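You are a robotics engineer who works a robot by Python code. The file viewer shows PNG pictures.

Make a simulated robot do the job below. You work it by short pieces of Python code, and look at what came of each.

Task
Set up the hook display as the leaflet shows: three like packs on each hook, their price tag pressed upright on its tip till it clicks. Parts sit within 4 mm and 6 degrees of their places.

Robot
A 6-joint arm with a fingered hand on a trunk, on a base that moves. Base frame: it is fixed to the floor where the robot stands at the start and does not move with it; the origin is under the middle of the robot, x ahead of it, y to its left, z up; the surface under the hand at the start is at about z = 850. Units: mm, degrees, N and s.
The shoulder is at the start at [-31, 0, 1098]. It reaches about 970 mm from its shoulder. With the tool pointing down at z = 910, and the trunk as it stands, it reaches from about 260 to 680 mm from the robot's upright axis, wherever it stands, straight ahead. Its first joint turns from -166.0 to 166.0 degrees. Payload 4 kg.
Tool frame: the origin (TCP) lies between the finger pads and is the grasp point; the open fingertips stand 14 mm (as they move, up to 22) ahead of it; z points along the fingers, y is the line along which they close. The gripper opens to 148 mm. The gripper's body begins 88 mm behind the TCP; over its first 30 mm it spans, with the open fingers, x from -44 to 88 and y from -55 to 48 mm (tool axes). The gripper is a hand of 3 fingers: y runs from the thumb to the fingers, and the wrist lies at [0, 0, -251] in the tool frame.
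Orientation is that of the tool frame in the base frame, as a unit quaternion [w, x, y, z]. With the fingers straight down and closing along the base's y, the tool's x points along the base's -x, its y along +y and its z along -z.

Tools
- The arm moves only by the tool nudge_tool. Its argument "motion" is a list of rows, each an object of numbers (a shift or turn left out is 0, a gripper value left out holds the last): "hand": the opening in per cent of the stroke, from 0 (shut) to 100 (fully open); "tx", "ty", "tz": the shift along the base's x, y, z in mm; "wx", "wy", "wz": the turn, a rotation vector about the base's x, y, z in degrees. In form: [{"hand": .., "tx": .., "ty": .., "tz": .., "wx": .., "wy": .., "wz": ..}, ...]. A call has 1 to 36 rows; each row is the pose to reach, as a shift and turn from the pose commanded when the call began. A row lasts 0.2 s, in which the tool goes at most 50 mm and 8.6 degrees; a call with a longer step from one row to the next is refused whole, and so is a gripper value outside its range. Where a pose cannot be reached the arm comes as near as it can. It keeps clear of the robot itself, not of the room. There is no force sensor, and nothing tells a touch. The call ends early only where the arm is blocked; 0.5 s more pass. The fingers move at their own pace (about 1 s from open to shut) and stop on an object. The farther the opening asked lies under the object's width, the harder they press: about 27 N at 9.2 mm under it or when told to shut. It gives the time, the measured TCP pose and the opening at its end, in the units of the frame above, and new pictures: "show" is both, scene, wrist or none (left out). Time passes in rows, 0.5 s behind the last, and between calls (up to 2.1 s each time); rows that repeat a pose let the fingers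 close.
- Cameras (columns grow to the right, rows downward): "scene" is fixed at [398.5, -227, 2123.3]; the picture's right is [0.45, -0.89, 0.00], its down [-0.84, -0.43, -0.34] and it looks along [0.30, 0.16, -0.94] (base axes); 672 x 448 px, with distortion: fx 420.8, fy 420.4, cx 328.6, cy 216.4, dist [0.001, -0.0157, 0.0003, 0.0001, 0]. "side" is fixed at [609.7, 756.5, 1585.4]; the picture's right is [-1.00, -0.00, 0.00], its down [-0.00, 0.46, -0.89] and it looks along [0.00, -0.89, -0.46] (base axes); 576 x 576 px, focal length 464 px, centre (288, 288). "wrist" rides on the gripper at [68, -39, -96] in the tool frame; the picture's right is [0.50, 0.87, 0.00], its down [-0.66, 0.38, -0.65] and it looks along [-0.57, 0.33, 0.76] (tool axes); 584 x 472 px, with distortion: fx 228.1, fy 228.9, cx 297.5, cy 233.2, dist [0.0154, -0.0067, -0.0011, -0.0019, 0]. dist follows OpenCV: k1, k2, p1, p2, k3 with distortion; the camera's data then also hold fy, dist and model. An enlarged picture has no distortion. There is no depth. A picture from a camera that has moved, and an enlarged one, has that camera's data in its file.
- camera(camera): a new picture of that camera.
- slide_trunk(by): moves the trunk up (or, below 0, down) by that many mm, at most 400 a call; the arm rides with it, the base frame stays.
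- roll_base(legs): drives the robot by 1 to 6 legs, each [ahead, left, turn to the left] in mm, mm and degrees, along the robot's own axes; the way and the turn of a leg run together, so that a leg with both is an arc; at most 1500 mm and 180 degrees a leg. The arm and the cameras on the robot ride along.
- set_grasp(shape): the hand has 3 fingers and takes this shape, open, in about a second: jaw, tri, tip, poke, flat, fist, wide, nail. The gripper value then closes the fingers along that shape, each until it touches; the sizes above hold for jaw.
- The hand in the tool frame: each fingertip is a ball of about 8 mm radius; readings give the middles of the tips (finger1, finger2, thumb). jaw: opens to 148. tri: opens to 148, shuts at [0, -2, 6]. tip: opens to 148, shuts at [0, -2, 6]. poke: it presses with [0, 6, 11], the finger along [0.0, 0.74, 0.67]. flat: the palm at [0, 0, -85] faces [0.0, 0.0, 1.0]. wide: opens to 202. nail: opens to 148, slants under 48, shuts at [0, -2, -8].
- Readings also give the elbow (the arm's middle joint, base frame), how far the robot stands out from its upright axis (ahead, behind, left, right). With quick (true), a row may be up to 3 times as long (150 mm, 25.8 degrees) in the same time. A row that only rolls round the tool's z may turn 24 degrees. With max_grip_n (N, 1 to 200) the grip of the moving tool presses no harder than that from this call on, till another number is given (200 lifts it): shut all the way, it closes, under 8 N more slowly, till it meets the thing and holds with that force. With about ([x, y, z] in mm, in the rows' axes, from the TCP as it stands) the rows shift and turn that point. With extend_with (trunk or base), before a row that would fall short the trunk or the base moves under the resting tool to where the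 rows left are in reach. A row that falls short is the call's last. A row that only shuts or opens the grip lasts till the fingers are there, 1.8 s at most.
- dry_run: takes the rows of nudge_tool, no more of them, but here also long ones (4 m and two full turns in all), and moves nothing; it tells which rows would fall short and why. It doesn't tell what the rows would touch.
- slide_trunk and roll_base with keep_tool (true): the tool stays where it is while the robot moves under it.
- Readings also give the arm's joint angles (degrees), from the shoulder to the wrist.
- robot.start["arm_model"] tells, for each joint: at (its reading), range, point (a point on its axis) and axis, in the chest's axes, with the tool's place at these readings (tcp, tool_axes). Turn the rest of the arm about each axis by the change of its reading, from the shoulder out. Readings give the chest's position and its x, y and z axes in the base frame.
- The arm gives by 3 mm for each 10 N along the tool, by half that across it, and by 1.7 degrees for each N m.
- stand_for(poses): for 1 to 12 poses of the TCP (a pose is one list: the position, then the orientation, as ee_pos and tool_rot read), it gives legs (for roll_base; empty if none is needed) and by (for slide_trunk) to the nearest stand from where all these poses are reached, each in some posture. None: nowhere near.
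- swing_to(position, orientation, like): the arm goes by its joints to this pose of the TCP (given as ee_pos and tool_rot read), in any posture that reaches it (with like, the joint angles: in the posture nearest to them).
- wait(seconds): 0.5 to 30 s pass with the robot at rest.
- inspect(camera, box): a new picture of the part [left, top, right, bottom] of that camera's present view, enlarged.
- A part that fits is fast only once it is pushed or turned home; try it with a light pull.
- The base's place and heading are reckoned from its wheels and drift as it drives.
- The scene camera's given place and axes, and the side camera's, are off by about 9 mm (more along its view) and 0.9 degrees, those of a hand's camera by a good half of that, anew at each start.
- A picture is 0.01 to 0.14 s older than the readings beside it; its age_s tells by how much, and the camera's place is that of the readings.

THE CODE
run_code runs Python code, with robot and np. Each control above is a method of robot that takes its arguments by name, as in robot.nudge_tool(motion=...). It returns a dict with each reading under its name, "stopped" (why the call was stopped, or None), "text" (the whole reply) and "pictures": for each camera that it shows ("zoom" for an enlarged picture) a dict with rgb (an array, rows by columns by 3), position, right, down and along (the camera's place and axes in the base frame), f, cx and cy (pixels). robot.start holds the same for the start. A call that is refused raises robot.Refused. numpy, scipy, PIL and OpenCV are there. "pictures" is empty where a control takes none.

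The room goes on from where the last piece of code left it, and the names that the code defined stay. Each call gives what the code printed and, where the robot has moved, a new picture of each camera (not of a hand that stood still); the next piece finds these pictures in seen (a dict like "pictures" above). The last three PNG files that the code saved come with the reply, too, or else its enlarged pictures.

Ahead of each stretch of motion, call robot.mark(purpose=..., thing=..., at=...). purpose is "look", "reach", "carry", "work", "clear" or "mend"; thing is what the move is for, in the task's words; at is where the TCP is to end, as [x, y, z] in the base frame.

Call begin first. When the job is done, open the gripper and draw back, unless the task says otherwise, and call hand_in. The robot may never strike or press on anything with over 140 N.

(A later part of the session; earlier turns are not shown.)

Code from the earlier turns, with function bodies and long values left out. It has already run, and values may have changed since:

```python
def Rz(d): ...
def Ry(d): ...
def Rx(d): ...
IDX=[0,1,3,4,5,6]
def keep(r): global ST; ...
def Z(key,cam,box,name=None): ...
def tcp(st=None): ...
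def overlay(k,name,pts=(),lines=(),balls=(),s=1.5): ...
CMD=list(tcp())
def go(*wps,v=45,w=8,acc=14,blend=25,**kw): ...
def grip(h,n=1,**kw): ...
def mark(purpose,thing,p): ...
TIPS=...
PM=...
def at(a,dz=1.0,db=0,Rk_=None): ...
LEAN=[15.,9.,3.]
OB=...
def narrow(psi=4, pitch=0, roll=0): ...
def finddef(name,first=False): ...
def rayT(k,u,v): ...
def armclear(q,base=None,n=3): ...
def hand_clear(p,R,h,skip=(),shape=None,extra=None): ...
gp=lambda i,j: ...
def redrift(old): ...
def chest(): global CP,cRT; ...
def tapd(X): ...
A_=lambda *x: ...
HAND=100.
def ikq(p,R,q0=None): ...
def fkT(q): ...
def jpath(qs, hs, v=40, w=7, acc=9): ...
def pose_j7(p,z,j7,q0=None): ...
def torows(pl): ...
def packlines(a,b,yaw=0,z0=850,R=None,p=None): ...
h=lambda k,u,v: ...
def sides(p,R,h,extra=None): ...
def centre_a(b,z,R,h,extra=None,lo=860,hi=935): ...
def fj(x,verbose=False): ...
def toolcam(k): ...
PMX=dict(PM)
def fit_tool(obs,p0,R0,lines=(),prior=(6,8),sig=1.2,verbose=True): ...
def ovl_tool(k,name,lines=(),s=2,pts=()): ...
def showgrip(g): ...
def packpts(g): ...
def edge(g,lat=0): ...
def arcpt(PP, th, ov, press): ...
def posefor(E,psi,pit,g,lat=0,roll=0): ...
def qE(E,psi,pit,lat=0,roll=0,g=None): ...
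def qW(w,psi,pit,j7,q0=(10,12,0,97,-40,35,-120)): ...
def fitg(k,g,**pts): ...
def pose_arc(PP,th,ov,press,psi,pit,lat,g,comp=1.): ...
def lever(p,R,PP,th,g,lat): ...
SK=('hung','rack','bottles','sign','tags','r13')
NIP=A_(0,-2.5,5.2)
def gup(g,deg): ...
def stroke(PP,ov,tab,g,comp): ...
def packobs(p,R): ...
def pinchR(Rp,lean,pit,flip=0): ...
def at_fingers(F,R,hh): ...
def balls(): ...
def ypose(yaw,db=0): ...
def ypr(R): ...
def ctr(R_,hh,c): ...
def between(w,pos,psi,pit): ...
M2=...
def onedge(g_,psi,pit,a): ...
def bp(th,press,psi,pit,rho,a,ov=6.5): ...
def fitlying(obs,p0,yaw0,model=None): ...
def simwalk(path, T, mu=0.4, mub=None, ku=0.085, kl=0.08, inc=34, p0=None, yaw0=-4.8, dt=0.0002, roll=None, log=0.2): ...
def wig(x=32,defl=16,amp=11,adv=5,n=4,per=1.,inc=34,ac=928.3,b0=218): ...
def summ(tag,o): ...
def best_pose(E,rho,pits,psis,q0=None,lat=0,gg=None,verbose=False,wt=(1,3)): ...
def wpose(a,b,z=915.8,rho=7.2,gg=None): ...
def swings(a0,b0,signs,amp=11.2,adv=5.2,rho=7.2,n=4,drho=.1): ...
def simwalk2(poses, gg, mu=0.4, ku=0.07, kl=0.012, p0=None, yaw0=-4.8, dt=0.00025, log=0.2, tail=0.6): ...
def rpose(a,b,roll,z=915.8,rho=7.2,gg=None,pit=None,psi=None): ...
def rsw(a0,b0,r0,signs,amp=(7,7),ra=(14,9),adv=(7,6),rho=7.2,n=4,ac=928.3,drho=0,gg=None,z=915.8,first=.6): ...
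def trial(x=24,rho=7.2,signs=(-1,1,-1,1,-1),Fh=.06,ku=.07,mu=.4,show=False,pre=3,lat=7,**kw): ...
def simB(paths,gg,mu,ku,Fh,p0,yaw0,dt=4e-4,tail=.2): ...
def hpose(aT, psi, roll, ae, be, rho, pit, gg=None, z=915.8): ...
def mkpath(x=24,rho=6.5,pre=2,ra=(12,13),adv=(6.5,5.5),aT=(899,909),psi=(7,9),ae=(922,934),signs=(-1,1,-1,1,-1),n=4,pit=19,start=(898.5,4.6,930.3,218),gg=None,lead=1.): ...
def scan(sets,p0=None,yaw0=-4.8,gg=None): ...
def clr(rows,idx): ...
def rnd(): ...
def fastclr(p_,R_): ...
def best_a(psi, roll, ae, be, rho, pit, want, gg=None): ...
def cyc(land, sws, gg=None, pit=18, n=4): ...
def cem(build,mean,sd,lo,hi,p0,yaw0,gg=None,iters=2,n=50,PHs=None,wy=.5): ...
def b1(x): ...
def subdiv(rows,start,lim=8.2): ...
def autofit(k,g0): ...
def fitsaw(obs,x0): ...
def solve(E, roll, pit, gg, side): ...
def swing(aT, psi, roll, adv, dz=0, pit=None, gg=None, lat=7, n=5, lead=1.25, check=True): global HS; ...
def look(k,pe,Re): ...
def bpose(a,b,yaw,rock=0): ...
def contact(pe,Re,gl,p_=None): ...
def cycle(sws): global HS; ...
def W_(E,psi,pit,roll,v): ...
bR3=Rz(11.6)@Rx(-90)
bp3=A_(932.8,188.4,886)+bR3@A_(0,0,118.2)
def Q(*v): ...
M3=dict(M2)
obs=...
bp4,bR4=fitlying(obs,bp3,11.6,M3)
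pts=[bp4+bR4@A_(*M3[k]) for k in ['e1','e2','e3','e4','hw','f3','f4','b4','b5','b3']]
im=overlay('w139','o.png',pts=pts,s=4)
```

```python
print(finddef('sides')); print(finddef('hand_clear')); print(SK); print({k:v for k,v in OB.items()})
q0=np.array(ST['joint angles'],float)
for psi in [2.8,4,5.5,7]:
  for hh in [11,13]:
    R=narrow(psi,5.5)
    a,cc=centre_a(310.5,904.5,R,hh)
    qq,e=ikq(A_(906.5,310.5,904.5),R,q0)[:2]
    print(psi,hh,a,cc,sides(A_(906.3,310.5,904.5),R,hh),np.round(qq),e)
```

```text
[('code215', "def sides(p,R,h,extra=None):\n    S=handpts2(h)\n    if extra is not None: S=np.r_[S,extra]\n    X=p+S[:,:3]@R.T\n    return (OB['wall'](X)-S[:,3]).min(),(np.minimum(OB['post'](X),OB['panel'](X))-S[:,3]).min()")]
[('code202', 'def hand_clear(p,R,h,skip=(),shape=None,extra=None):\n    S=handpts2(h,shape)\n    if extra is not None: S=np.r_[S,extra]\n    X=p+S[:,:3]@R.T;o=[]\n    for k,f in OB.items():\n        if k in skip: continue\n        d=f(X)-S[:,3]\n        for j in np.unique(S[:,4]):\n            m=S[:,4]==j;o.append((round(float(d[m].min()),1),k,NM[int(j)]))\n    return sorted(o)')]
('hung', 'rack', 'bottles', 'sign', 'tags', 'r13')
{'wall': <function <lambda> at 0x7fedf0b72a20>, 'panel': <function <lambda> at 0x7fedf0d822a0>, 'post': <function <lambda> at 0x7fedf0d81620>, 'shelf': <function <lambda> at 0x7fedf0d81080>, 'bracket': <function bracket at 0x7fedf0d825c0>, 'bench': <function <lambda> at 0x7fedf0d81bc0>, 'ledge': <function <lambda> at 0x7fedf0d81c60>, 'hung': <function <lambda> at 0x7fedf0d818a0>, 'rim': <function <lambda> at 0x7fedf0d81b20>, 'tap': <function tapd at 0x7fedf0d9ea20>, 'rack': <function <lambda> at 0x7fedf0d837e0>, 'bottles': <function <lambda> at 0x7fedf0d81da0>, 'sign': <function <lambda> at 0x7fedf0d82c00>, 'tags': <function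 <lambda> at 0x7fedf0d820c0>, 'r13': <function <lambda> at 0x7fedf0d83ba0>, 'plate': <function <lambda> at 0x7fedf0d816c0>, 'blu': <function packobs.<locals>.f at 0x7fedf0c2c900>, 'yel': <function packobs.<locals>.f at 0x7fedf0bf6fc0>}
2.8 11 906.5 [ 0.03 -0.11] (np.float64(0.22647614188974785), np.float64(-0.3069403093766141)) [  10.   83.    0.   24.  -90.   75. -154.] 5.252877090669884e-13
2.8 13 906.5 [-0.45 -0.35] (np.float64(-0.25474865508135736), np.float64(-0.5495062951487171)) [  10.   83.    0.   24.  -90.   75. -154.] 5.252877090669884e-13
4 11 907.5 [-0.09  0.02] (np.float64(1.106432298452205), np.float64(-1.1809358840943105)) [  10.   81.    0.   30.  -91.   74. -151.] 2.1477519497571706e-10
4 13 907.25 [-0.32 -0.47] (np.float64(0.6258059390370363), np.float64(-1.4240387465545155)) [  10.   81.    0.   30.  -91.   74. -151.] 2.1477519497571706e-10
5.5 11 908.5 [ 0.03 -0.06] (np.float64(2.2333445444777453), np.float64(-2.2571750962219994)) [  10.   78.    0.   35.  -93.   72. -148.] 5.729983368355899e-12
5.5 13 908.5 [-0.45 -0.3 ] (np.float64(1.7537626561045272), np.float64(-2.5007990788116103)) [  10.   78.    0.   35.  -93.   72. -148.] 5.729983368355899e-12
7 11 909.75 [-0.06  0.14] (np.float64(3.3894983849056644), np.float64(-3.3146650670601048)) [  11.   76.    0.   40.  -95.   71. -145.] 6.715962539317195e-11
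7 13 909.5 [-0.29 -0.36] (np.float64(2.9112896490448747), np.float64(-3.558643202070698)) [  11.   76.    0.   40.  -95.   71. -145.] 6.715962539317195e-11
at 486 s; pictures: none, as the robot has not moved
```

```python
bp3,bR3=bp4,bR4
Rg=narrow(3.4,5.5)
mark('reach','blue pack',A_(907.4,311.5,906.5))
r=go((A_(907.4,312.5,943),Rg,12,6),(A_(907.4,311.5,934),Rg,12,8),(A_(907.4,311.5,906.5),Rg,12,12),acc=6,blend=4,show='wrist')
print(finddef('keep'))
print(finddef('fixshot'))
print(finddef('Z'))
```

```text
t 487.5 rows 6 tcp [905.58 311.75 905.8 ] err [-1.82  0.25 -0.7 ] [ 0.08  0.06 -0.2 ] gap 16.3 tips [[13.7, 7.3, 6.2], [-13.8, 7.9, 6.2], [0.0, -16.1, 5.6]] q [  10.   81.    0.   28.  -90.   74. -152.]
[('code21', "def keep(r):\n    global ST\n    ST={k:r[k] for k in r if k not in('pictures','text')}; LOG.append(ST); return r")]
[('code46', "def fixshot(keys,extra=(),tol=7):\n    # refine one wrist shot from pegboard dots and known points (pic,u,v,table xyz)\n    s=P[(list(keys)+[e[0] for e in extra])[0]]['shot'];O=[]\n    for k in keys:\n        addgrid(k,tol);O.append((k,)+GOBS.pop(k))\n    def f(x):\n        S={s:x};r=[x/[1,1,1,.15,.15,.15]]\n        for k,ij,uv in O: r.append(((proj(cor(P[k],None,None,S),gridpts(ij,GRID))-uv)/(.4*np.sqrt(max(1,len(ij)/8)))).ravel())\n        for k,u,v,x3 in extra: r.append((proj(cor(P[k],None,None,S),B(x3))[0]-[u+.5,v+.5])/1.2)\n        return np.concatenate(r)\n    o=least_squares(f,np.zeros(6),loss='soft_l1');SH[s]=o.x;print('shot',o.x,'rms',np.sqrt(np.mean(o.fun**2)))")]
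[('code12', "def Z(key,cam,box,name=None):\n    r=robot.inspect(camera=cam,box=box); p=r['pictures']['zoom']; p=dict(p); p['cam']=cam; P[key]=p\n    if name: save(p,name)\n    return p"), ('code24', "def Z(key,cam,box,name=None):\n    r=robot.inspect(camera=cam,box=[float(v) for v in box]); p=dict(r['pictures']['zoom']); p['cam']=cam; p['epoch']=EPOCH; p['shot']='w%d'%len(LOG); P[key]=p\n    if name: save(p,name)\n    return p")]
at 487 s; pictures: scene, wrist, side
```

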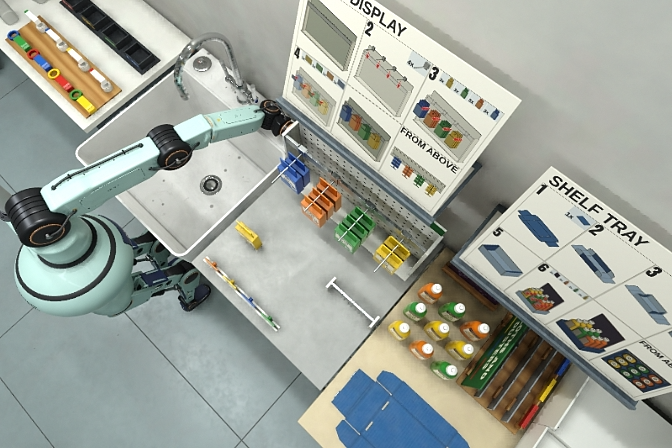

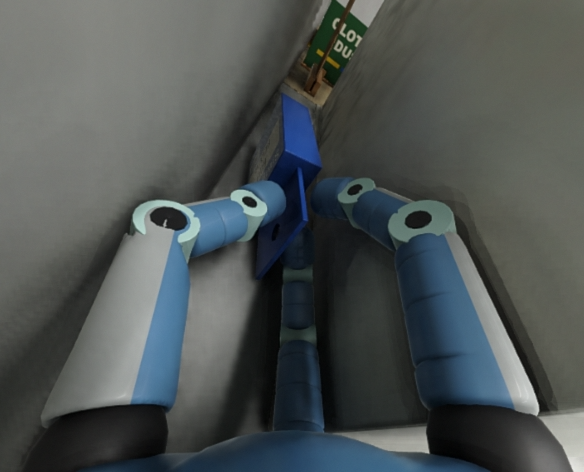

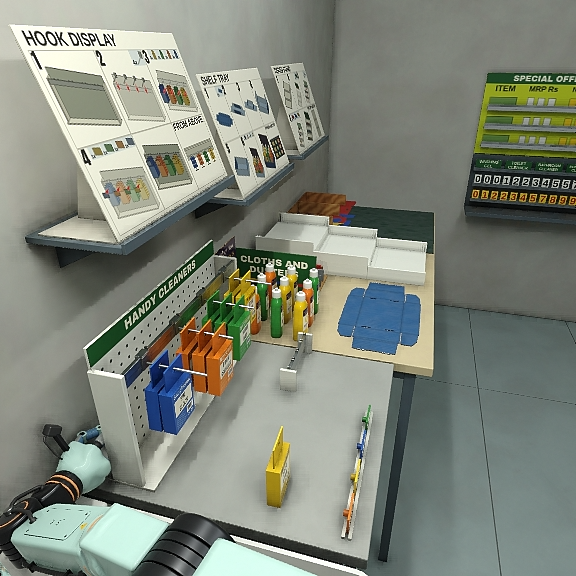

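```python
print(finddef('ZA'))
Z('w140','wrist',[220,70,380,290])
pts=[bp3+bR3@A_(*M3[k]) for k in ['e1','e2','e3','e4','hw','f3','f4','b4','b5','b3','r2','r3']]
im=overlay('w140','o.png',pts=pts,s=2)
print(im.size)
```

```text
[('code25', "def ZA(key,cam,x,half,name=None):\n    # zoom round a table-frame point; half = half-size in mm\n    if cam=='wrist':\n        base=dict(robot.camera(camera='wrist')['pictures']['wrist']);base.update(cam='wrist',epoch=EPOCH,shot='none')\n    else: base=P['sc0' if cam=='scene' else 'sd0']\n    q=cor(base);u,v=proj(q,B(x))[0];dep=(B(x)-q['position'])@q['along'];h=max(half*q['f']/dep,10);H,W=q['rgb'].shape[:2];w=h*W/H\n    box=[max(0,u-w),max(0,v-h),min(W,u+w),min(H,v+h)]\n    return Z(key,cam,box,name)")]
(1168, 950)
at 487 s; pictures: o.png
```

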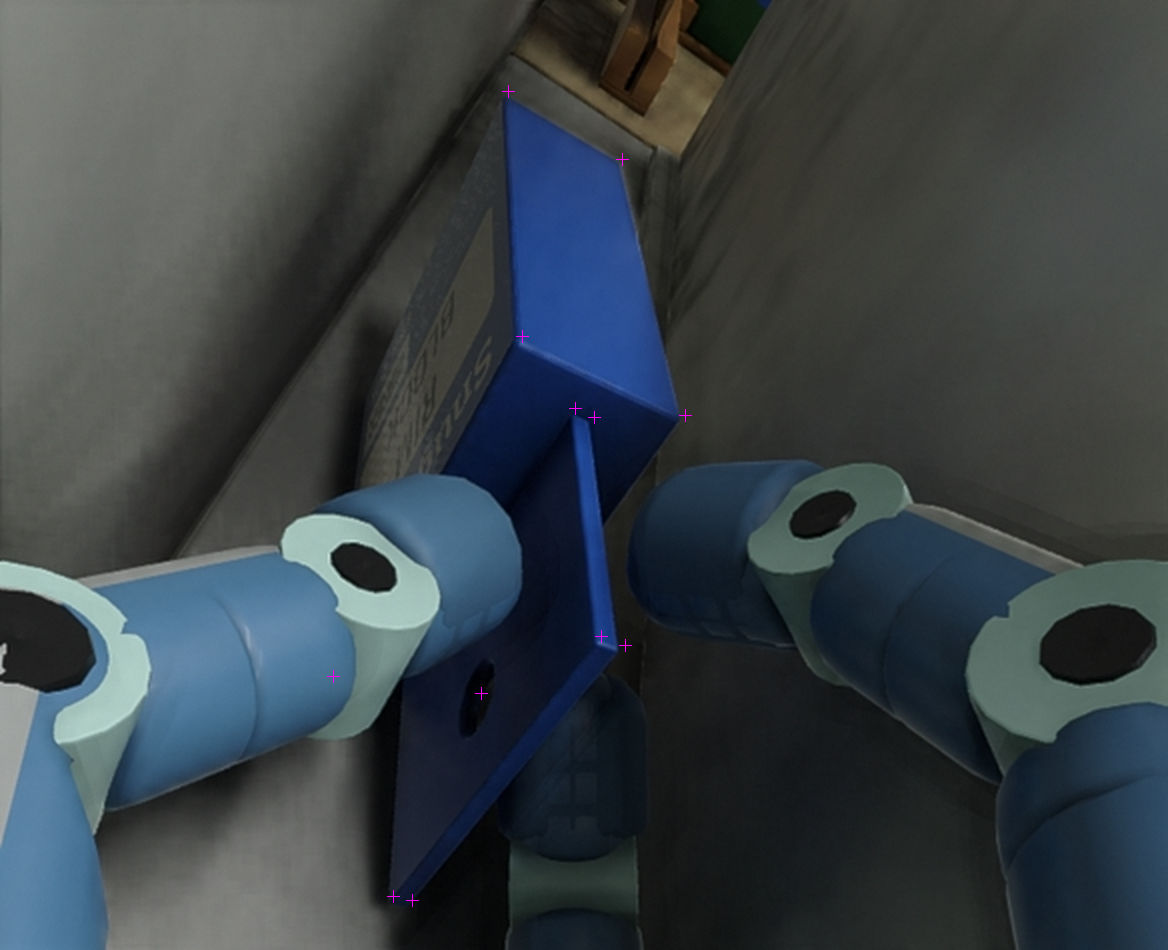

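```python
r=grip(0,n=3,max_grip_n=26)
Z('w141','wrist',[230,50,380,280])
print(finddef('fitg')); print(finddef('ovl_tool')); print(finddef('showgrip')); print(finddef('inhand')); print(finddef('gup'))
im=overlay('w141','o.png',s=2)
```

```text
t 488.7 rows 3 tcp [905.58 311.75 906.  ] err [-1.82  0.25 -0.5 ] [-0.03  0.03 -0.09] gap 2.4 tips [[5.0, 3.7, 4.7], [-4.5, 4.2, 4.9], [0.4, -9.3, 5.0]] q [  10.   81.    0.   28.  -90.   74. -152.]
[('code234', 'def fitg(k,g,**pts):\n    r=fit_tool([(nm,*h(k,*uv)) for nm,uv in pts.items()],*g,prior=(1.5,4));showgrip(r);return r')]
[('code226', "def ovl_tool(k,name,lines=(),s=2,pts=()):\n    q=toolcam(k);im=Image.fromarray(q['rgb']);im=im.resize((int(im.width*s),int(im.height*s)),Image.LANCZOS);d=ImageDraw.Draw(im)\n    for L in lines: d.line([tuple(x) for x in proj(q,np.array(L))*s],fill='red')\n    for x in pts:\n        u,v=proj(q,x)[0]*s;d.line([u-6,v,u+6,v],fill='magenta');d.line([u,v-6,u,v+6],fill='magenta')\n    im.save(name)")]
[('code228', "def showgrip(g):\n    ax=-g[1][:,2];n=g[1][:,0];print('axis in hand: up(+x) %.1f deg, to thumb %.1f deg; roll %.1f'%(np.degrees(np.arcsin(ax[0])),np.degrees(np.arcsin(-ax[1])),np.degrees(np.arcsin(n[0]))),\n       'nip in pack',np.round(g[1].T@(A_(0,-2.5,5.2)-g[0]),1),'far low edge',np.round(g[0]+g[1]@A_(0,-35.9,-118.2),1),'far top edge',np.round(g[0]+g[1]@A_(0,35.9,-118.2),1))")]
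[('code33', 'def inhand(p,R,st=None):\n    tp_,tR=tcp(st);return tR.T@(p-tp_),tR.T@R'), ('code35', 'def inhand(p,R): return CMD[1].T@(p-CMD[0]),CMD[1].T@R')]
[('code238', 'def gup(g,deg):\n    Rr=Rot.from_rotvec(np.radians(deg)*A_(0,1,0)).as_matrix();return NIP+Rr@(g[0]-NIP),Rr@g[1]')]
at 489 s; pictures: scene, wrist, side, o.png
```

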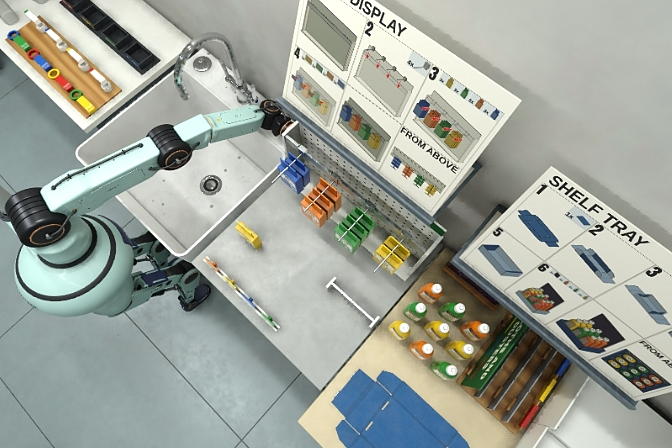

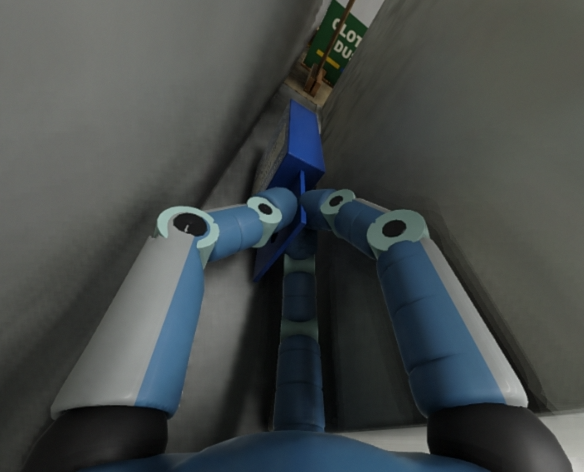

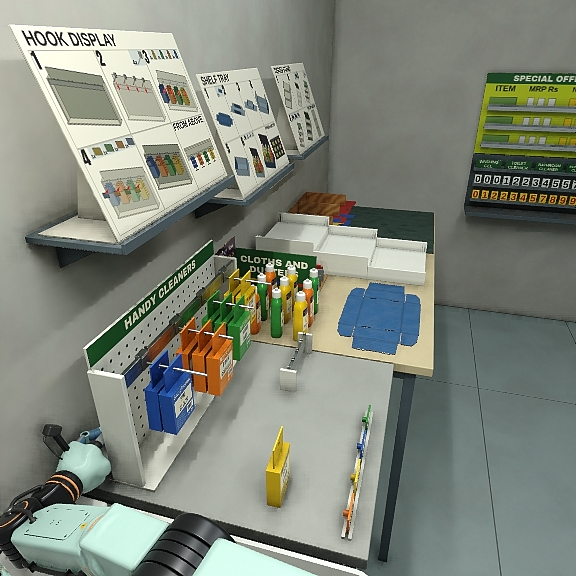

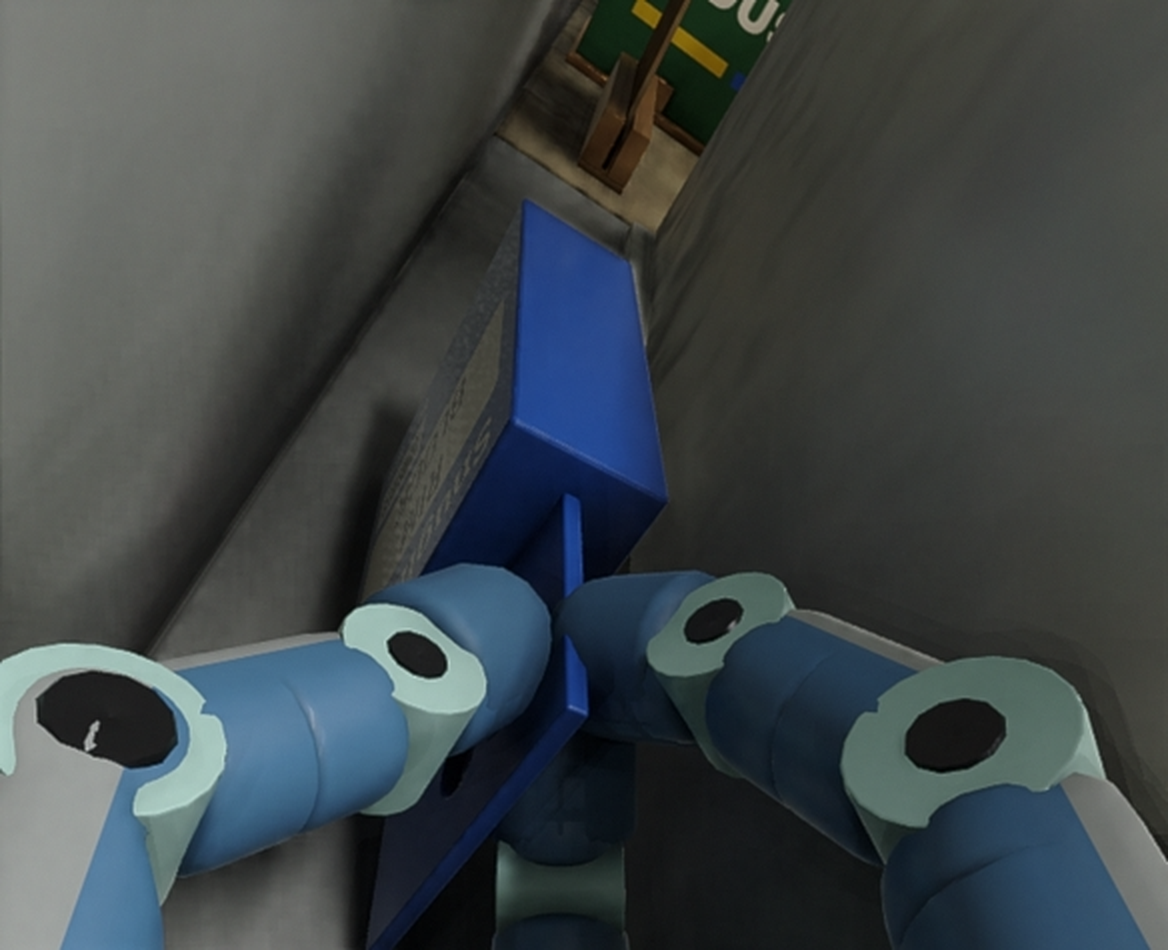

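```python
print(PM);print(PMX); print(finddef('fit_tool')); print(finddef('packpts')); print(finddef('thread')); print(finddef('release')); print(finddef('carry_pack2')); print(finddef('fit_pack')); print(finddef('at')); print(finddef('tool_for')); print(finddef('rodpt')); print(TIPS); print(finddef('ori'))
```

```text
{'hole': (0, 0, 0), 'holeF': (-1.5, 0, 0), 'TL': (0, 29.6, 15.6), 'TR': (0, -29.6, 15.6), 'BFL': (-12.7, 35.7, -28.3), 'BFR': (-12.7, -35.7, -28.3), 'BBL': (12.7, 35.7, -28.3), 'BBR': (12.7, -35.7, -28.3), 'LFL': (-12.7, 35.7, -118), 'LBL': (12.7, 35.7, -118), 'tabFL': (-1.4, 29.8, -28.3)}
{'hole': (0, 0, 0), 'holeF': (-1.5, 0, 0), 'TL': (0, 29.6, 15.6), 'TR': (0, -29.6, 15.6), 'BFL': (-12.7, 35.7, -28.3), 'BFR': (-12.7, -35.7, -28.3), 'BBL': (12.7, 35.7, -28.3), 'BBR': (12.7, -35.7, -28.3), 'LFL': (-12.7, 35.7, -118), 'LBL': (12.7, 35.7, -118), 'tabFL': (-1.4, 29.8, -28.3), 'LFR': (-12.7, -35.7, -118), 'LBR': (12.7, -35.7, -118), 'tabL': (0, 29.8, -28.3), 'tabR': (0, -29.8, -28.3), 'tabFR': (-1.4, -29.8, -28.3)}
[('code226', "def fit_tool(obs,p0,R0,lines=(),prior=(6,8),sig=1.2,verbose=True):\n    def f(x):\n        R=Rot.from_rotvec(np.radians(x[3:])).as_matrix()@R0;p=p0+x[:3];r=[x[:3]/prior[0],x[3:]/prior[1]]\n        for nm,k,u,v in obs: r.append((proj(toolcam(k),p+R@A_(*PMX[nm]))[0]-[u+.5,v+.5])/sig)\n        for k,u,v,a1,a2 in lines:\n            e=proj(toolcam(k),np.array([p+R@A_(*a1),p+R@A_(*a2)]));d=e[1]-e[0];d/=np.linalg.norm(d);w=A_(u+.5,v+.5)-e[0];r.append([(d[0]*w[1]-d[1]*w[0])/sig])\n        return np.concatenate(r)\n    s=least_squares(f,np.zeros(6),loss='soft_l1');R=Rot.from_rotvec(np.radians(s.x[3:])).as_matrix()@R0;p=p0+s.x[:3]\n    if verbose: print('in hand',np.round(p,1),'dx',np.round(s.x,1),'rms',round(np.sqrt(np.mean(s.fun[6:]**2))*sig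,2),'sd',np.round(np.sqrt(np.diag(np.linalg.inv(s.jac.T@s.jac))),1))\n    return p,R")]
[('code230', 'def packpts(g):\n    S=[]\n    for z in np.linspace(-117,-29.3,12):\n        for y in np.linspace(-35,35,8):\n            for x in (-11.9,11.9): S.append((*(g[0]+g[1]@A_(x,y,z)),1,7))\n    for z in np.linspace(-28,14.3,6):\n        for y in np.linspace(-28.5,28.5,6): S.append((*(g[0]+g[1]@A_(0,y,z)),1.5,7))\n    return np.array(S)')]
[('code91', "def thread(cc,slot,a_end,hp,hR,db=-.2):\n    global G,c,Rk\n    c=cc;G=inhand(hp,hR);Rk=Ry(-LEAN[slot])\n    assert np.linalg.norm((hp-rodpt(c,678))[1:])<5\n    wp=[at(683,1,db)+(0,4),at(700,1,db)+(0,6)]\n    if a_end>735: wp.append(at(a_end-14,1,db)+(0,14))\n    go(*wp,at(a_end,1,db)+(0,6),blend=3,acc=6)\n    print('wrist',CMD[0]+CMD[1]@[0,0,-251])")]
[('code82', "def release(c,up=40):\n    p,R=CMD[0].copy(),CMD[1].copy()\n    mark('clear',c+' pack',p+[-4,-8,up])\n    run([(p+[0,-1.8,1.2],R,0.),(p+[-.3,-4.5,3],R,10.),(p+[-.6,-6,6],R,10.),(p+[-1.2,-7,13],R,10.),(p+[-2.5,-8,25],R,10.),(p+[-4,-8,up],R,12.)])"), ('code88', "def release(c,up=36):\n    p,R=CMD[0].copy(),CMD[1].copy()\n    mark('clear',c+' pack',p+[-5,-7,up])\n    run([(p+[0,-.3,1.2],R,0.),(p+[0,-1.5,3.5],R,10.),(p+[0,-4,8],R,10.),(p+[-.5,-6,15],R,10.),(p+[-2,-7,26],R,10.),(p+[-5,-7,up],R,12.)])"), ('code92', "def release(c,up=36):\n    p,R=CMD[0].copy(),CMD[1].copy()\n    mark('clear',c+' pack',p+[-5,-5,up])\n    run([(p+[0,.5,1.8],R,0.),(p+[0,.5,4],R,9.),(p+[0,-1.5,9],R,9.),(p+[-.5,-4,16],R,9.),(p+[-2,-5,26],R,9.),(p+[-5,-5,up],R,12.)])")]
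[('code90', 'def carry_pack2(c,slot,n,wps):\n    Rk=Ry(-LEAN[slot]);pt,Rt=tool_for(G,rodpt(c,678)+[0,0,1.0],Rk)\n    go(*wps(pt,Rt),(pt+[-6,0,0],Rt,0,10),(pt,Rt,0,4),v=35,w=7,acc=8,blend=30)\n    fused();look_pack(c,n)')]
[('code85', "def fit_pack(n,sd,w,scn=None):\n    Z('w%db'%n,'wrist',[350,0,584,200])\n    try: fixshot(['w%db'%n])\n    except Exception as e: print('noshot',e)\n    o={}\n    for pic,D in (('sd%d'%n,sd),('w%d'%n,w),('sc%d'%n,scn or {})):\n        for k,(u,v) in D.items(): o.setdefault(k,[]).append((pic,u,v))\n    h=CMD[0]+CMD[1]@G[0]\n    hp,hR=fitpose(PM,sc(o),h,CMD[1]@G[1]);print('expected',h,'tcp-hole',CMD[0]-hp);return hp,hR")]
[('code80', 'def at(a,dz=1.0,db=0,Rk_=None): return tool_for(G,rodpt(c,a)+[0,db,dz],Rk if Rk_ is None else Rk_)')]
[('code33', 'def tool_for(G,p,R=np.eye(3)):\n    tR=R@G[1].T;return np.array(p,float)-tR@G[0],tR')]
[('code74', 'def rodpt(c,a): t=TIPS[c];return np.array([a,t[1],t[2]+(ROOTZ-t[2])*(a-t[0])/115.6])')]
{'blue': array([ 689.4,  313.7, 1089.3]), 'orange': array([ 689.4,  193.3, 1089. ]), 'green': array([ 689.3,   73.4, 1089. ]), 'yellow': array([ 689.2,  -46.5, 1089.3])}
[('code18', 'def ori(yaw=0,lean=0,side=0):\n    # table frame orientation; yaw 0: tool y=+b ; yaw 90: tool y=-a (thumb toward display); lean>0: wrist leans back toward robot\n    return Rx(side)@Ry(-lean)@Rz(yaw)@DOWN')]
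at 489 s; pictures: none, as the robot has not moved
```

```python
Rp=Rz(4)@Rx(-90)@Rz(180)
tp_,tR_=tcp()
nip=tp_+tR_@NIP
pp=A_(nip[0]+.3,301.1,886)
g0=(tR_.T@(pp-tp_),tR_.T@Rp)
showgrip(g0)
ovl_tool('w141','o.png',pts=[g0[0]+g0[1]@A_(*PMX[k]) for k in ['LFL','LBL','BFL','BBL','tabL','TL']])
gB=fitg('w141',g0,LFL=(524,200),LBL=(630,262),BFL=(515,419),BBL=(667,501),tabL=(572,496),TL=(579,712))
ovl_tool('w141','o.png',lines=packlines(0,0,0,R=gB[1],p=gB[0]))
print(tp_+tR_@gB[0], ypr(tR_@gB[1]@Rz(180)@Rx(90)) if 1 else '')
```

```text
axis in hand: up(+x) 5.5 deg, to thumb 0.7 deg; roll 0.0 nip in pack [-0.1 19.5  5.6] far low edge [-43.3  -3.9 133.7] far top edge [ 28.1  -3.9 126.9]
in hand [-21.3  -2.9  11.7] dx [-2.4 -0.4 -0.9  2.9  0.5 -0.3] rms 0.72 sd [0.7 0.7 1.4 0.3 0.3 1. ]
axis in hand: up(+x) 6.0 deg, to thumb 3.6 deg; roll 0.3 nip in pack [ 0.1 21.9  4.3] far low edge [-44.7 -10.3 132.8] far top edge [ 26.7 -10.2 125.3]
[908.99 302.28 883.66] (np.float64(5.5188942733415045), np.float64(89.46748078447258), np.float64(-0.012837060145377565))
at 489 s; pictures: o.png
```

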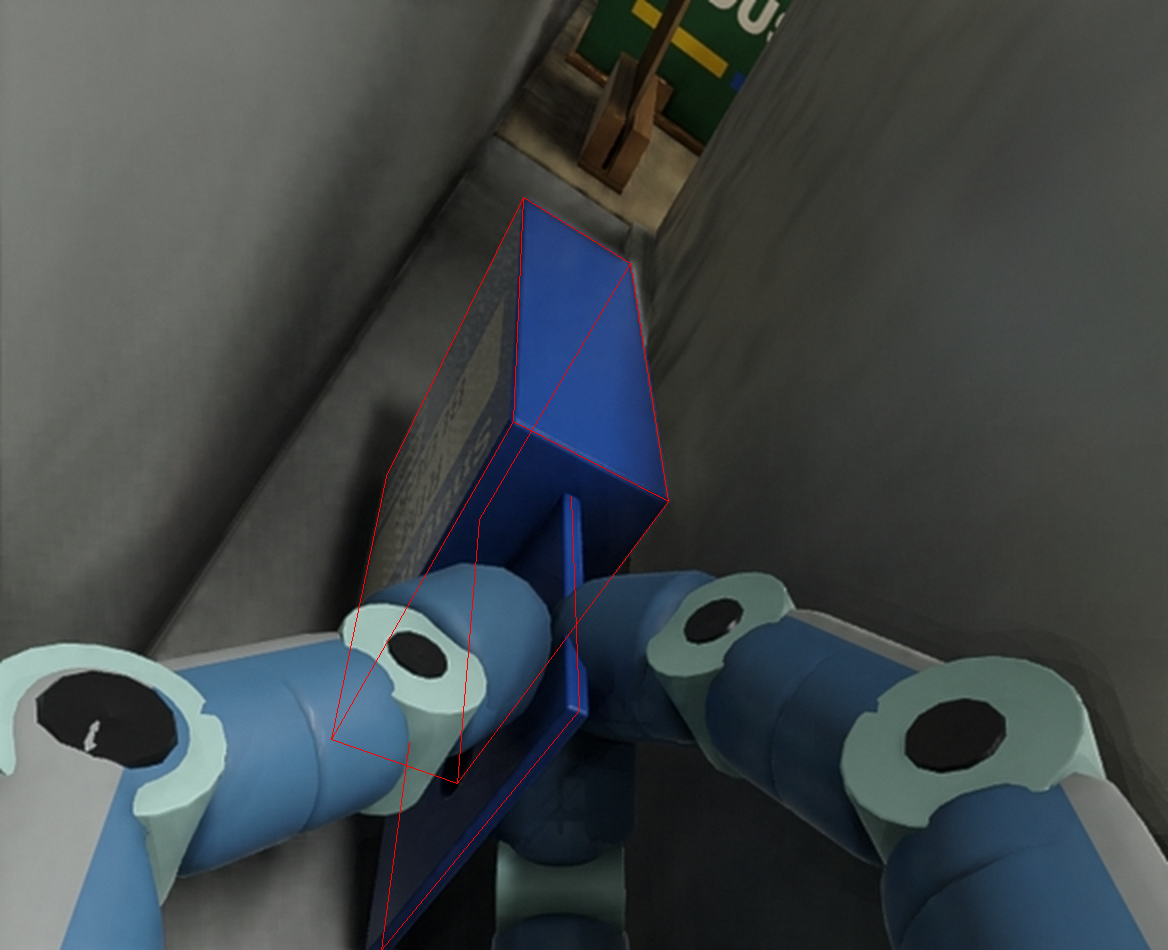

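```python
OB.pop('blu',None)
print(LEAN)
gB2=gup(gB,-3.5); showgrip(gB2)
EXB=np.r_[packpts(gB),packpts(gB2)]
QS=[Q(5.8,36.5,77.5,-72,53,-162),Q(6.3,25.5,90.5,-77,43,-159),Q(8,17,101,-79,31,-147),Q(10,9,109,-64,21,-126),Q(13,6,108,-12,31,-95),Q(30,8,96,2,57,-49),Q(38,17,83,2,63,-39)]
for q in QS:
    p,R=fkT(q);print(np.round(p),np.round(R[:,2],2),np.round(R[:,1],2),armclear(q,n=2),hand_clear(p,R,0,extra=EXB)[:3])
for b,z,ps,pt_ in [(313,918,3.4,5.5),(322,936,4.5,7),(340,954,7.5,9.5),(372,966,14,14),(408,978,23,21)]:
    R=narrow(ps,pt_);print(b,z,centre_a(b,z,R,0,EXB))
G=gB2;Rk=Ry(-LEAN[2]);c='blue'
for a in [660,678,723]:
    p,R=at(a);qq,e=ikq(p,R,QS[-1])[:2];print(a,p,np.round(R[:,2],2),np.round(qq),e,armclear(qq,n=2),hand_clear(p,R,0,skip=('hung',))[:3],p+R@[0,0,-251])
```

```text
[15.0, 8.2, 3.0]
axis in hand: up(+x) 2.5 deg, to thumb 3.6 deg; roll 0.1 nip in pack [ 0.1 21.9  4.3] far low edge [-52.4 -10.3 129.9] far top edge [ 19.4 -10.2 126.7]
[ 879.  426. 1050.] [ 0.28 -0.8  -0.52] [-0.94 -0.35  0.02] [(29.3, 'tap', 'fore'), (107.4, 'wall', 'wrist')] [(13.3, 'post', 'pack'), (14.1, 'panel', 'pack'), (19.9, 'wall', 'pack')]
[ 859.  447. 1088.] [ 0.43 -0.73 -0.53] [-0.87 -0.48 -0.04] [(27.4, 'tap', 'wrist'), (162.9, 'wall', 'wrist')] [(13.7, 'post', 'pack'), (14.6, 'panel', 'pack'), (22.7, 'wall', 'pack')]
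[ 836.  471. 1098.] [ 0.54 -0.61 -0.58] [-0.83 -0.49 -0.27] [(57.6, 'tap', 'wrist'), (215.1, 'wall', 'wrist')] [(18.9, 'post', 'pack'), (20.3, 'panel', 'pack'), (36.0, 'wall', 'pack')]
[ 797.  502. 1099.] [ 0.58 -0.45 -0.68] [-0.76 -0.02 -0.65] [(98.5, 'tap', 'wrist'), (249.0, 'shelf', 'wrist')] [(36.0, 'post', 'pack'), (38.2, 'panel', 'pack'), (57.8, 'wall', 'pack')]
[ 742.  537. 1076.] [ 0.41 -0.24 -0.88] [ 0.04  0.97 -0.24] [(130.4, 'tap', 'wrist'), (234.2, 'shelf', 'wrist')] [(86.0, 'tap', 'palm'), (99.7, 'post', 'pack'), (107.1, 'panel', 'pack')]
[ 663.  437. 1111.] [ 0.15 -0.14 -0.98] [0.94 0.32 0.1 ] [(131.5, 'bracket', 'wrist'), (163.1, 'shelf', 'wrist')] [(17.7, 'hung', 'pack'), (64.3, 'hung', 'f2'), (80.9, 'hung', 'thumb')]
[ 662.  346. 1114.] [ 0.1  -0.16 -0.98] [1.   0.01 0.1 ] [(57.3, 'bracket', 'wrist'), (104.9, 'shelf', 'wrist')] [(11.1, 'hung', 'f2'), (11.1, 'hung', 'pack'), (12.4, 'hung', 'f1')]
313 918 (np.float64(907.75), array([1.86, 2.04]))
322 936 (np.float64(908.5), array([1.91, 1.93]))
340 954 (np.float64(910.75), array([1.91, 1.83]))
372 966 (np.float64(906.5), array([1.84, 1.68]))
408 978 (np.float64(882.25), array([9.04, 8.85]))
660 [ 661.74  335.81 1099.46] [ 0.11 -0.04 -0.99] [ 42.  21.   0.  80.   9.  67. -45.] 2.965689480804767e-13 [(45.3, 'bracket', 'wrist'), (100.2, 'shelf', 'wrist')] [(73.3, 'bracket', 'neck'), (108.5, 'shelf', 'neck'), (119.0, 'shelf', 'palm')] [ 632.96  346.77 1348.57]
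678 [ 679.74  335.81 1099.81] [ 0.11 -0.04 -0.99] [ 40.  23.   0.  76.   9.  68. -43.] 7.843854477381984e-13 [(40.3, 'bracket', 'wrist'), (82.4, 'shelf', 'wrist')] [(65.5, 'bracket', 'neck'), (90.6, 'shelf', 'neck'), (102.1, 'post', 'f1')] [ 650.96  346.77 1348.92]
723 [ 724.74  335.81 1100.69] [ 0.11 -0.04 -0.99] [ 37.  29.   0.  65.   8.  72. -39.] 9.920692377802413e-12 [(25.7, 'bracket', 'wrist'), (38.3, 'shelf', 'wrist')] [(45.9, 'shelf', 'neck'), (46.8, 'bracket', 'neck'), (59.1, 'post', 'f1')] [ 695.96  346.77 1349.79]
at 489 s; pictures: none, as the robot has not moved
```

```python
q=np.array(ST['joint angles'],float)
for b,z,pt_,pss in [(340,954,9.5,[5,6,7.5,9]),(356,962,11.5,[6,8,10,12]),(372,972,14,[8,10,12,14]),(390,985,18,[10,12,14,17]),(408,1005,22,[12,14,17,20,23]),(418,1028,27,[14,17,20,23])]:
    for ps in pss:
        R=narrow(ps,pt_);a,cc=centre_a(b,z,R,0,EXB);qq,e=ikq(A_(a,b,z),R,q)[:2]
        print(b,z,ps,a,cc,np.round(qq[IDX]),round(e,1),armclear(qq,n=2))
    q=qq
```

```text
340 954 5 909.0 [1.76 1.94] [   8.   69.   44.  -88.   73. -150.] 0.0 [(13.6, 'tap', 'wrist'), (27.2, 'wall', 'wrist')]
340 954 6 909.75 [1.76 1.94] [   8.   68.   46.  -89.   72. -149.] 0.0 [(15.7, 'tap', 'wrist'), (30.4, 'wall', 'wrist')]
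340 954 7.5 910.75 [1.91 1.83] [   8.   67.   49.  -90.   70. -147.] 0.0 [(19.5, 'tap', 'wrist'), (35.3, 'wall', 'wrist')]
340 954 9 912.0 [1.84 1.95] [   9.   66.   51.  -92.   69. -146.] 0.0 [(22.9, 'tap', 'wrist'), (40.1, 'wall', 'wrist')]
356 962 6 909.0 [2.49 2.67] [   7.   65.   49.  -86.   72. -149.] 0.0 [(10.0, 'tap', 'wrist'), (31.0, 'wall', 'wrist')]
356 962 8 910.25 [2.77 2.93] [   7.   64.   52.  -88.   70. -147.] 0.0 [(14.1, 'tap', 'wrist'), (37.8, 'wall', 'wrist')]
356 962 10 911.5 [3.09 3.23] [   8.   62.   55.  -90.   68. -145.] 0.0 [(18.8, 'tap', 'wrist'), (44.4, 'wall', 'wrist')]
356 962 12 911.0 [1.44 1.61] [   8.   61.   59.  -92.   66. -143.] 0.0 [(25.8, 'tap', 'wrist'), (52.6, 'wall', 'wrist')]
372 972 8 907.25 [5.71 5.51] [   6.   61.   55.  -86.   70. -148.] 0.0 [(15.2, 'tap', 'wrist'), (40.6, 'wall', 'wrist')]
372 972 10 908.75 [5.77 5.7 ] [   6.   59.   58.  -87.   68. -147.] 0.0 [(23.3, 'tap', 'wrist'), (46.9, 'wall', 'wrist')]
372 972 12 908.25 [4.21 4.22] [   7.   58.   61.  -89.   66. -145.] 0.0 [(29.1, 'tap', 'fore'), (55.0, 'wall', 'wrist')]
372 972 14 906.5 [1.84 1.68] [   7.   56.   65.  -92.   64. -142.] 0.0 [(31.5, 'tap', 'fore'), (64.4, 'wall', 'wrist')]
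390 985 10 903.5 [10.89 10.78] [   5.   55.   61.  -83.   67. -149.] 0.0 [(18.4, 'tap', 'fore'), (51.8, 'wall', 'wrist')]
390 985 12 902.75 [9.84 9.65] [   6.   54.   64.  -85.   65. -147.] 0.0 [(20.8, 'tap', 'fore'), (60.0, 'wall', 'wrist')]
390 985 14 900.75 [7.75 7.56] [   6.   52.   68.  -87.   63. -145.] 0.0 [(23.5, 'tap', 'fore'), (69.4, 'wall', 'wrist')]
390 985 17 897.75 [4.74 4.55] [   6.   50.   72.  -91.   60. -142.] 0.0 [(27.2, 'tap', 'fore'), (83.7, 'wall', 'wrist')]
408 1005 12 896.0 [16.86 16.75] [   5.   49.   67.  -80.   64. -151.] 0.0 [(13.0, 'tap', 'fore'), (66.3, 'wall', 'wrist')]
408 1005 14 893.5 [15.31 15.08] [   5.   48.   70.  -82.   61. -149.] 0.0 [(16.4, 'tap', 'fore'), (76.0, 'wall', 'wrist')]
408 1005 17 890.0 [12.86 12.85] [   5.   45.   75.  -85.   58. -146.] 0.0 [(19.3, 'tap', 'fore'), (90.4, 'wall', 'wrist')]
408 1005 20 886.25 [10.81 10.75] [   6.   43.   79.  -89.   56. -144.] 0.0 [(24.7, 'tap', 'fore'), (105.0, 'wall', 'wrist')]
408 1005 23 882.5 [8.94 8.87] [   6.   41.   83.  -93.   53. -141.] 0.0 [(29.3, 'tap', 'fore'), (119.6, 'wall', 'wrist')]
418 1028 14 890.75 [18.65 18.78] [   5.   44.   70.  -75.   60. -156.] 0.0 [(17.4, 'tap', 'fore'), (78.4, 'wall', 'wrist')]
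418 1028 17 887.0 [16.57 16.58] [   5.   41.   75.  -77.   57. -154.] 0.0 [(20.6, 'tap', 'fore'), (92.4, 'wall', 'wrist')]
418 1028 20 883.25 [14.64 14.44] [   6.   39.   79.  -81.   53. -152.] 0.0 [(25.7, 'tap', 'fore'), (106.5, 'wall', 'wrist')]
418 1028 23 879.75 [12.64 12.59] [   6.   37.   83.  -84.   50. -150.] 0.0 [(30.5, 'tap', 'fore'), (120.2, 'wall', 'wrist')]
at 489 s; pictures: none, as the robot has not moved
```

```python
pt,Rt=at(678)
mark('carry','blue pack',pt)
W1=[(A_(908.2,313,918),narrow(3.4,5.5),0,8),(A_(909.1,322,936),narrow(4.5,7),0,12),(A_(911.3,340,954),narrow(7.5,9.5),0,14),(A_(912,356,962),narrow(10,11.5),0,14)]
r=go(*W1,acc=5,blend=5)
Z('w142','wrist',[230,50,380,280])
ovl_tool('w142','o.png',lines=packlines(0,0,0,R=gB[1],p=gB[0]))
```

```text
t 491.0 rows 9 tcp [912.02 356.5  960.6 ] err [ 0.02  0.5  -1.4 ] [ 0.03 -0.18 -0.22] gap 2.3 tips [[5.0, 3.7, 4.7], [-4.5, 4.2, 4.9], [-0.2, -8.5, 4.6]] q [   8.   62.    0.   55.  -90.   68. -145.]
at 491 s; pictures: scene, wrist, side, o.png
```

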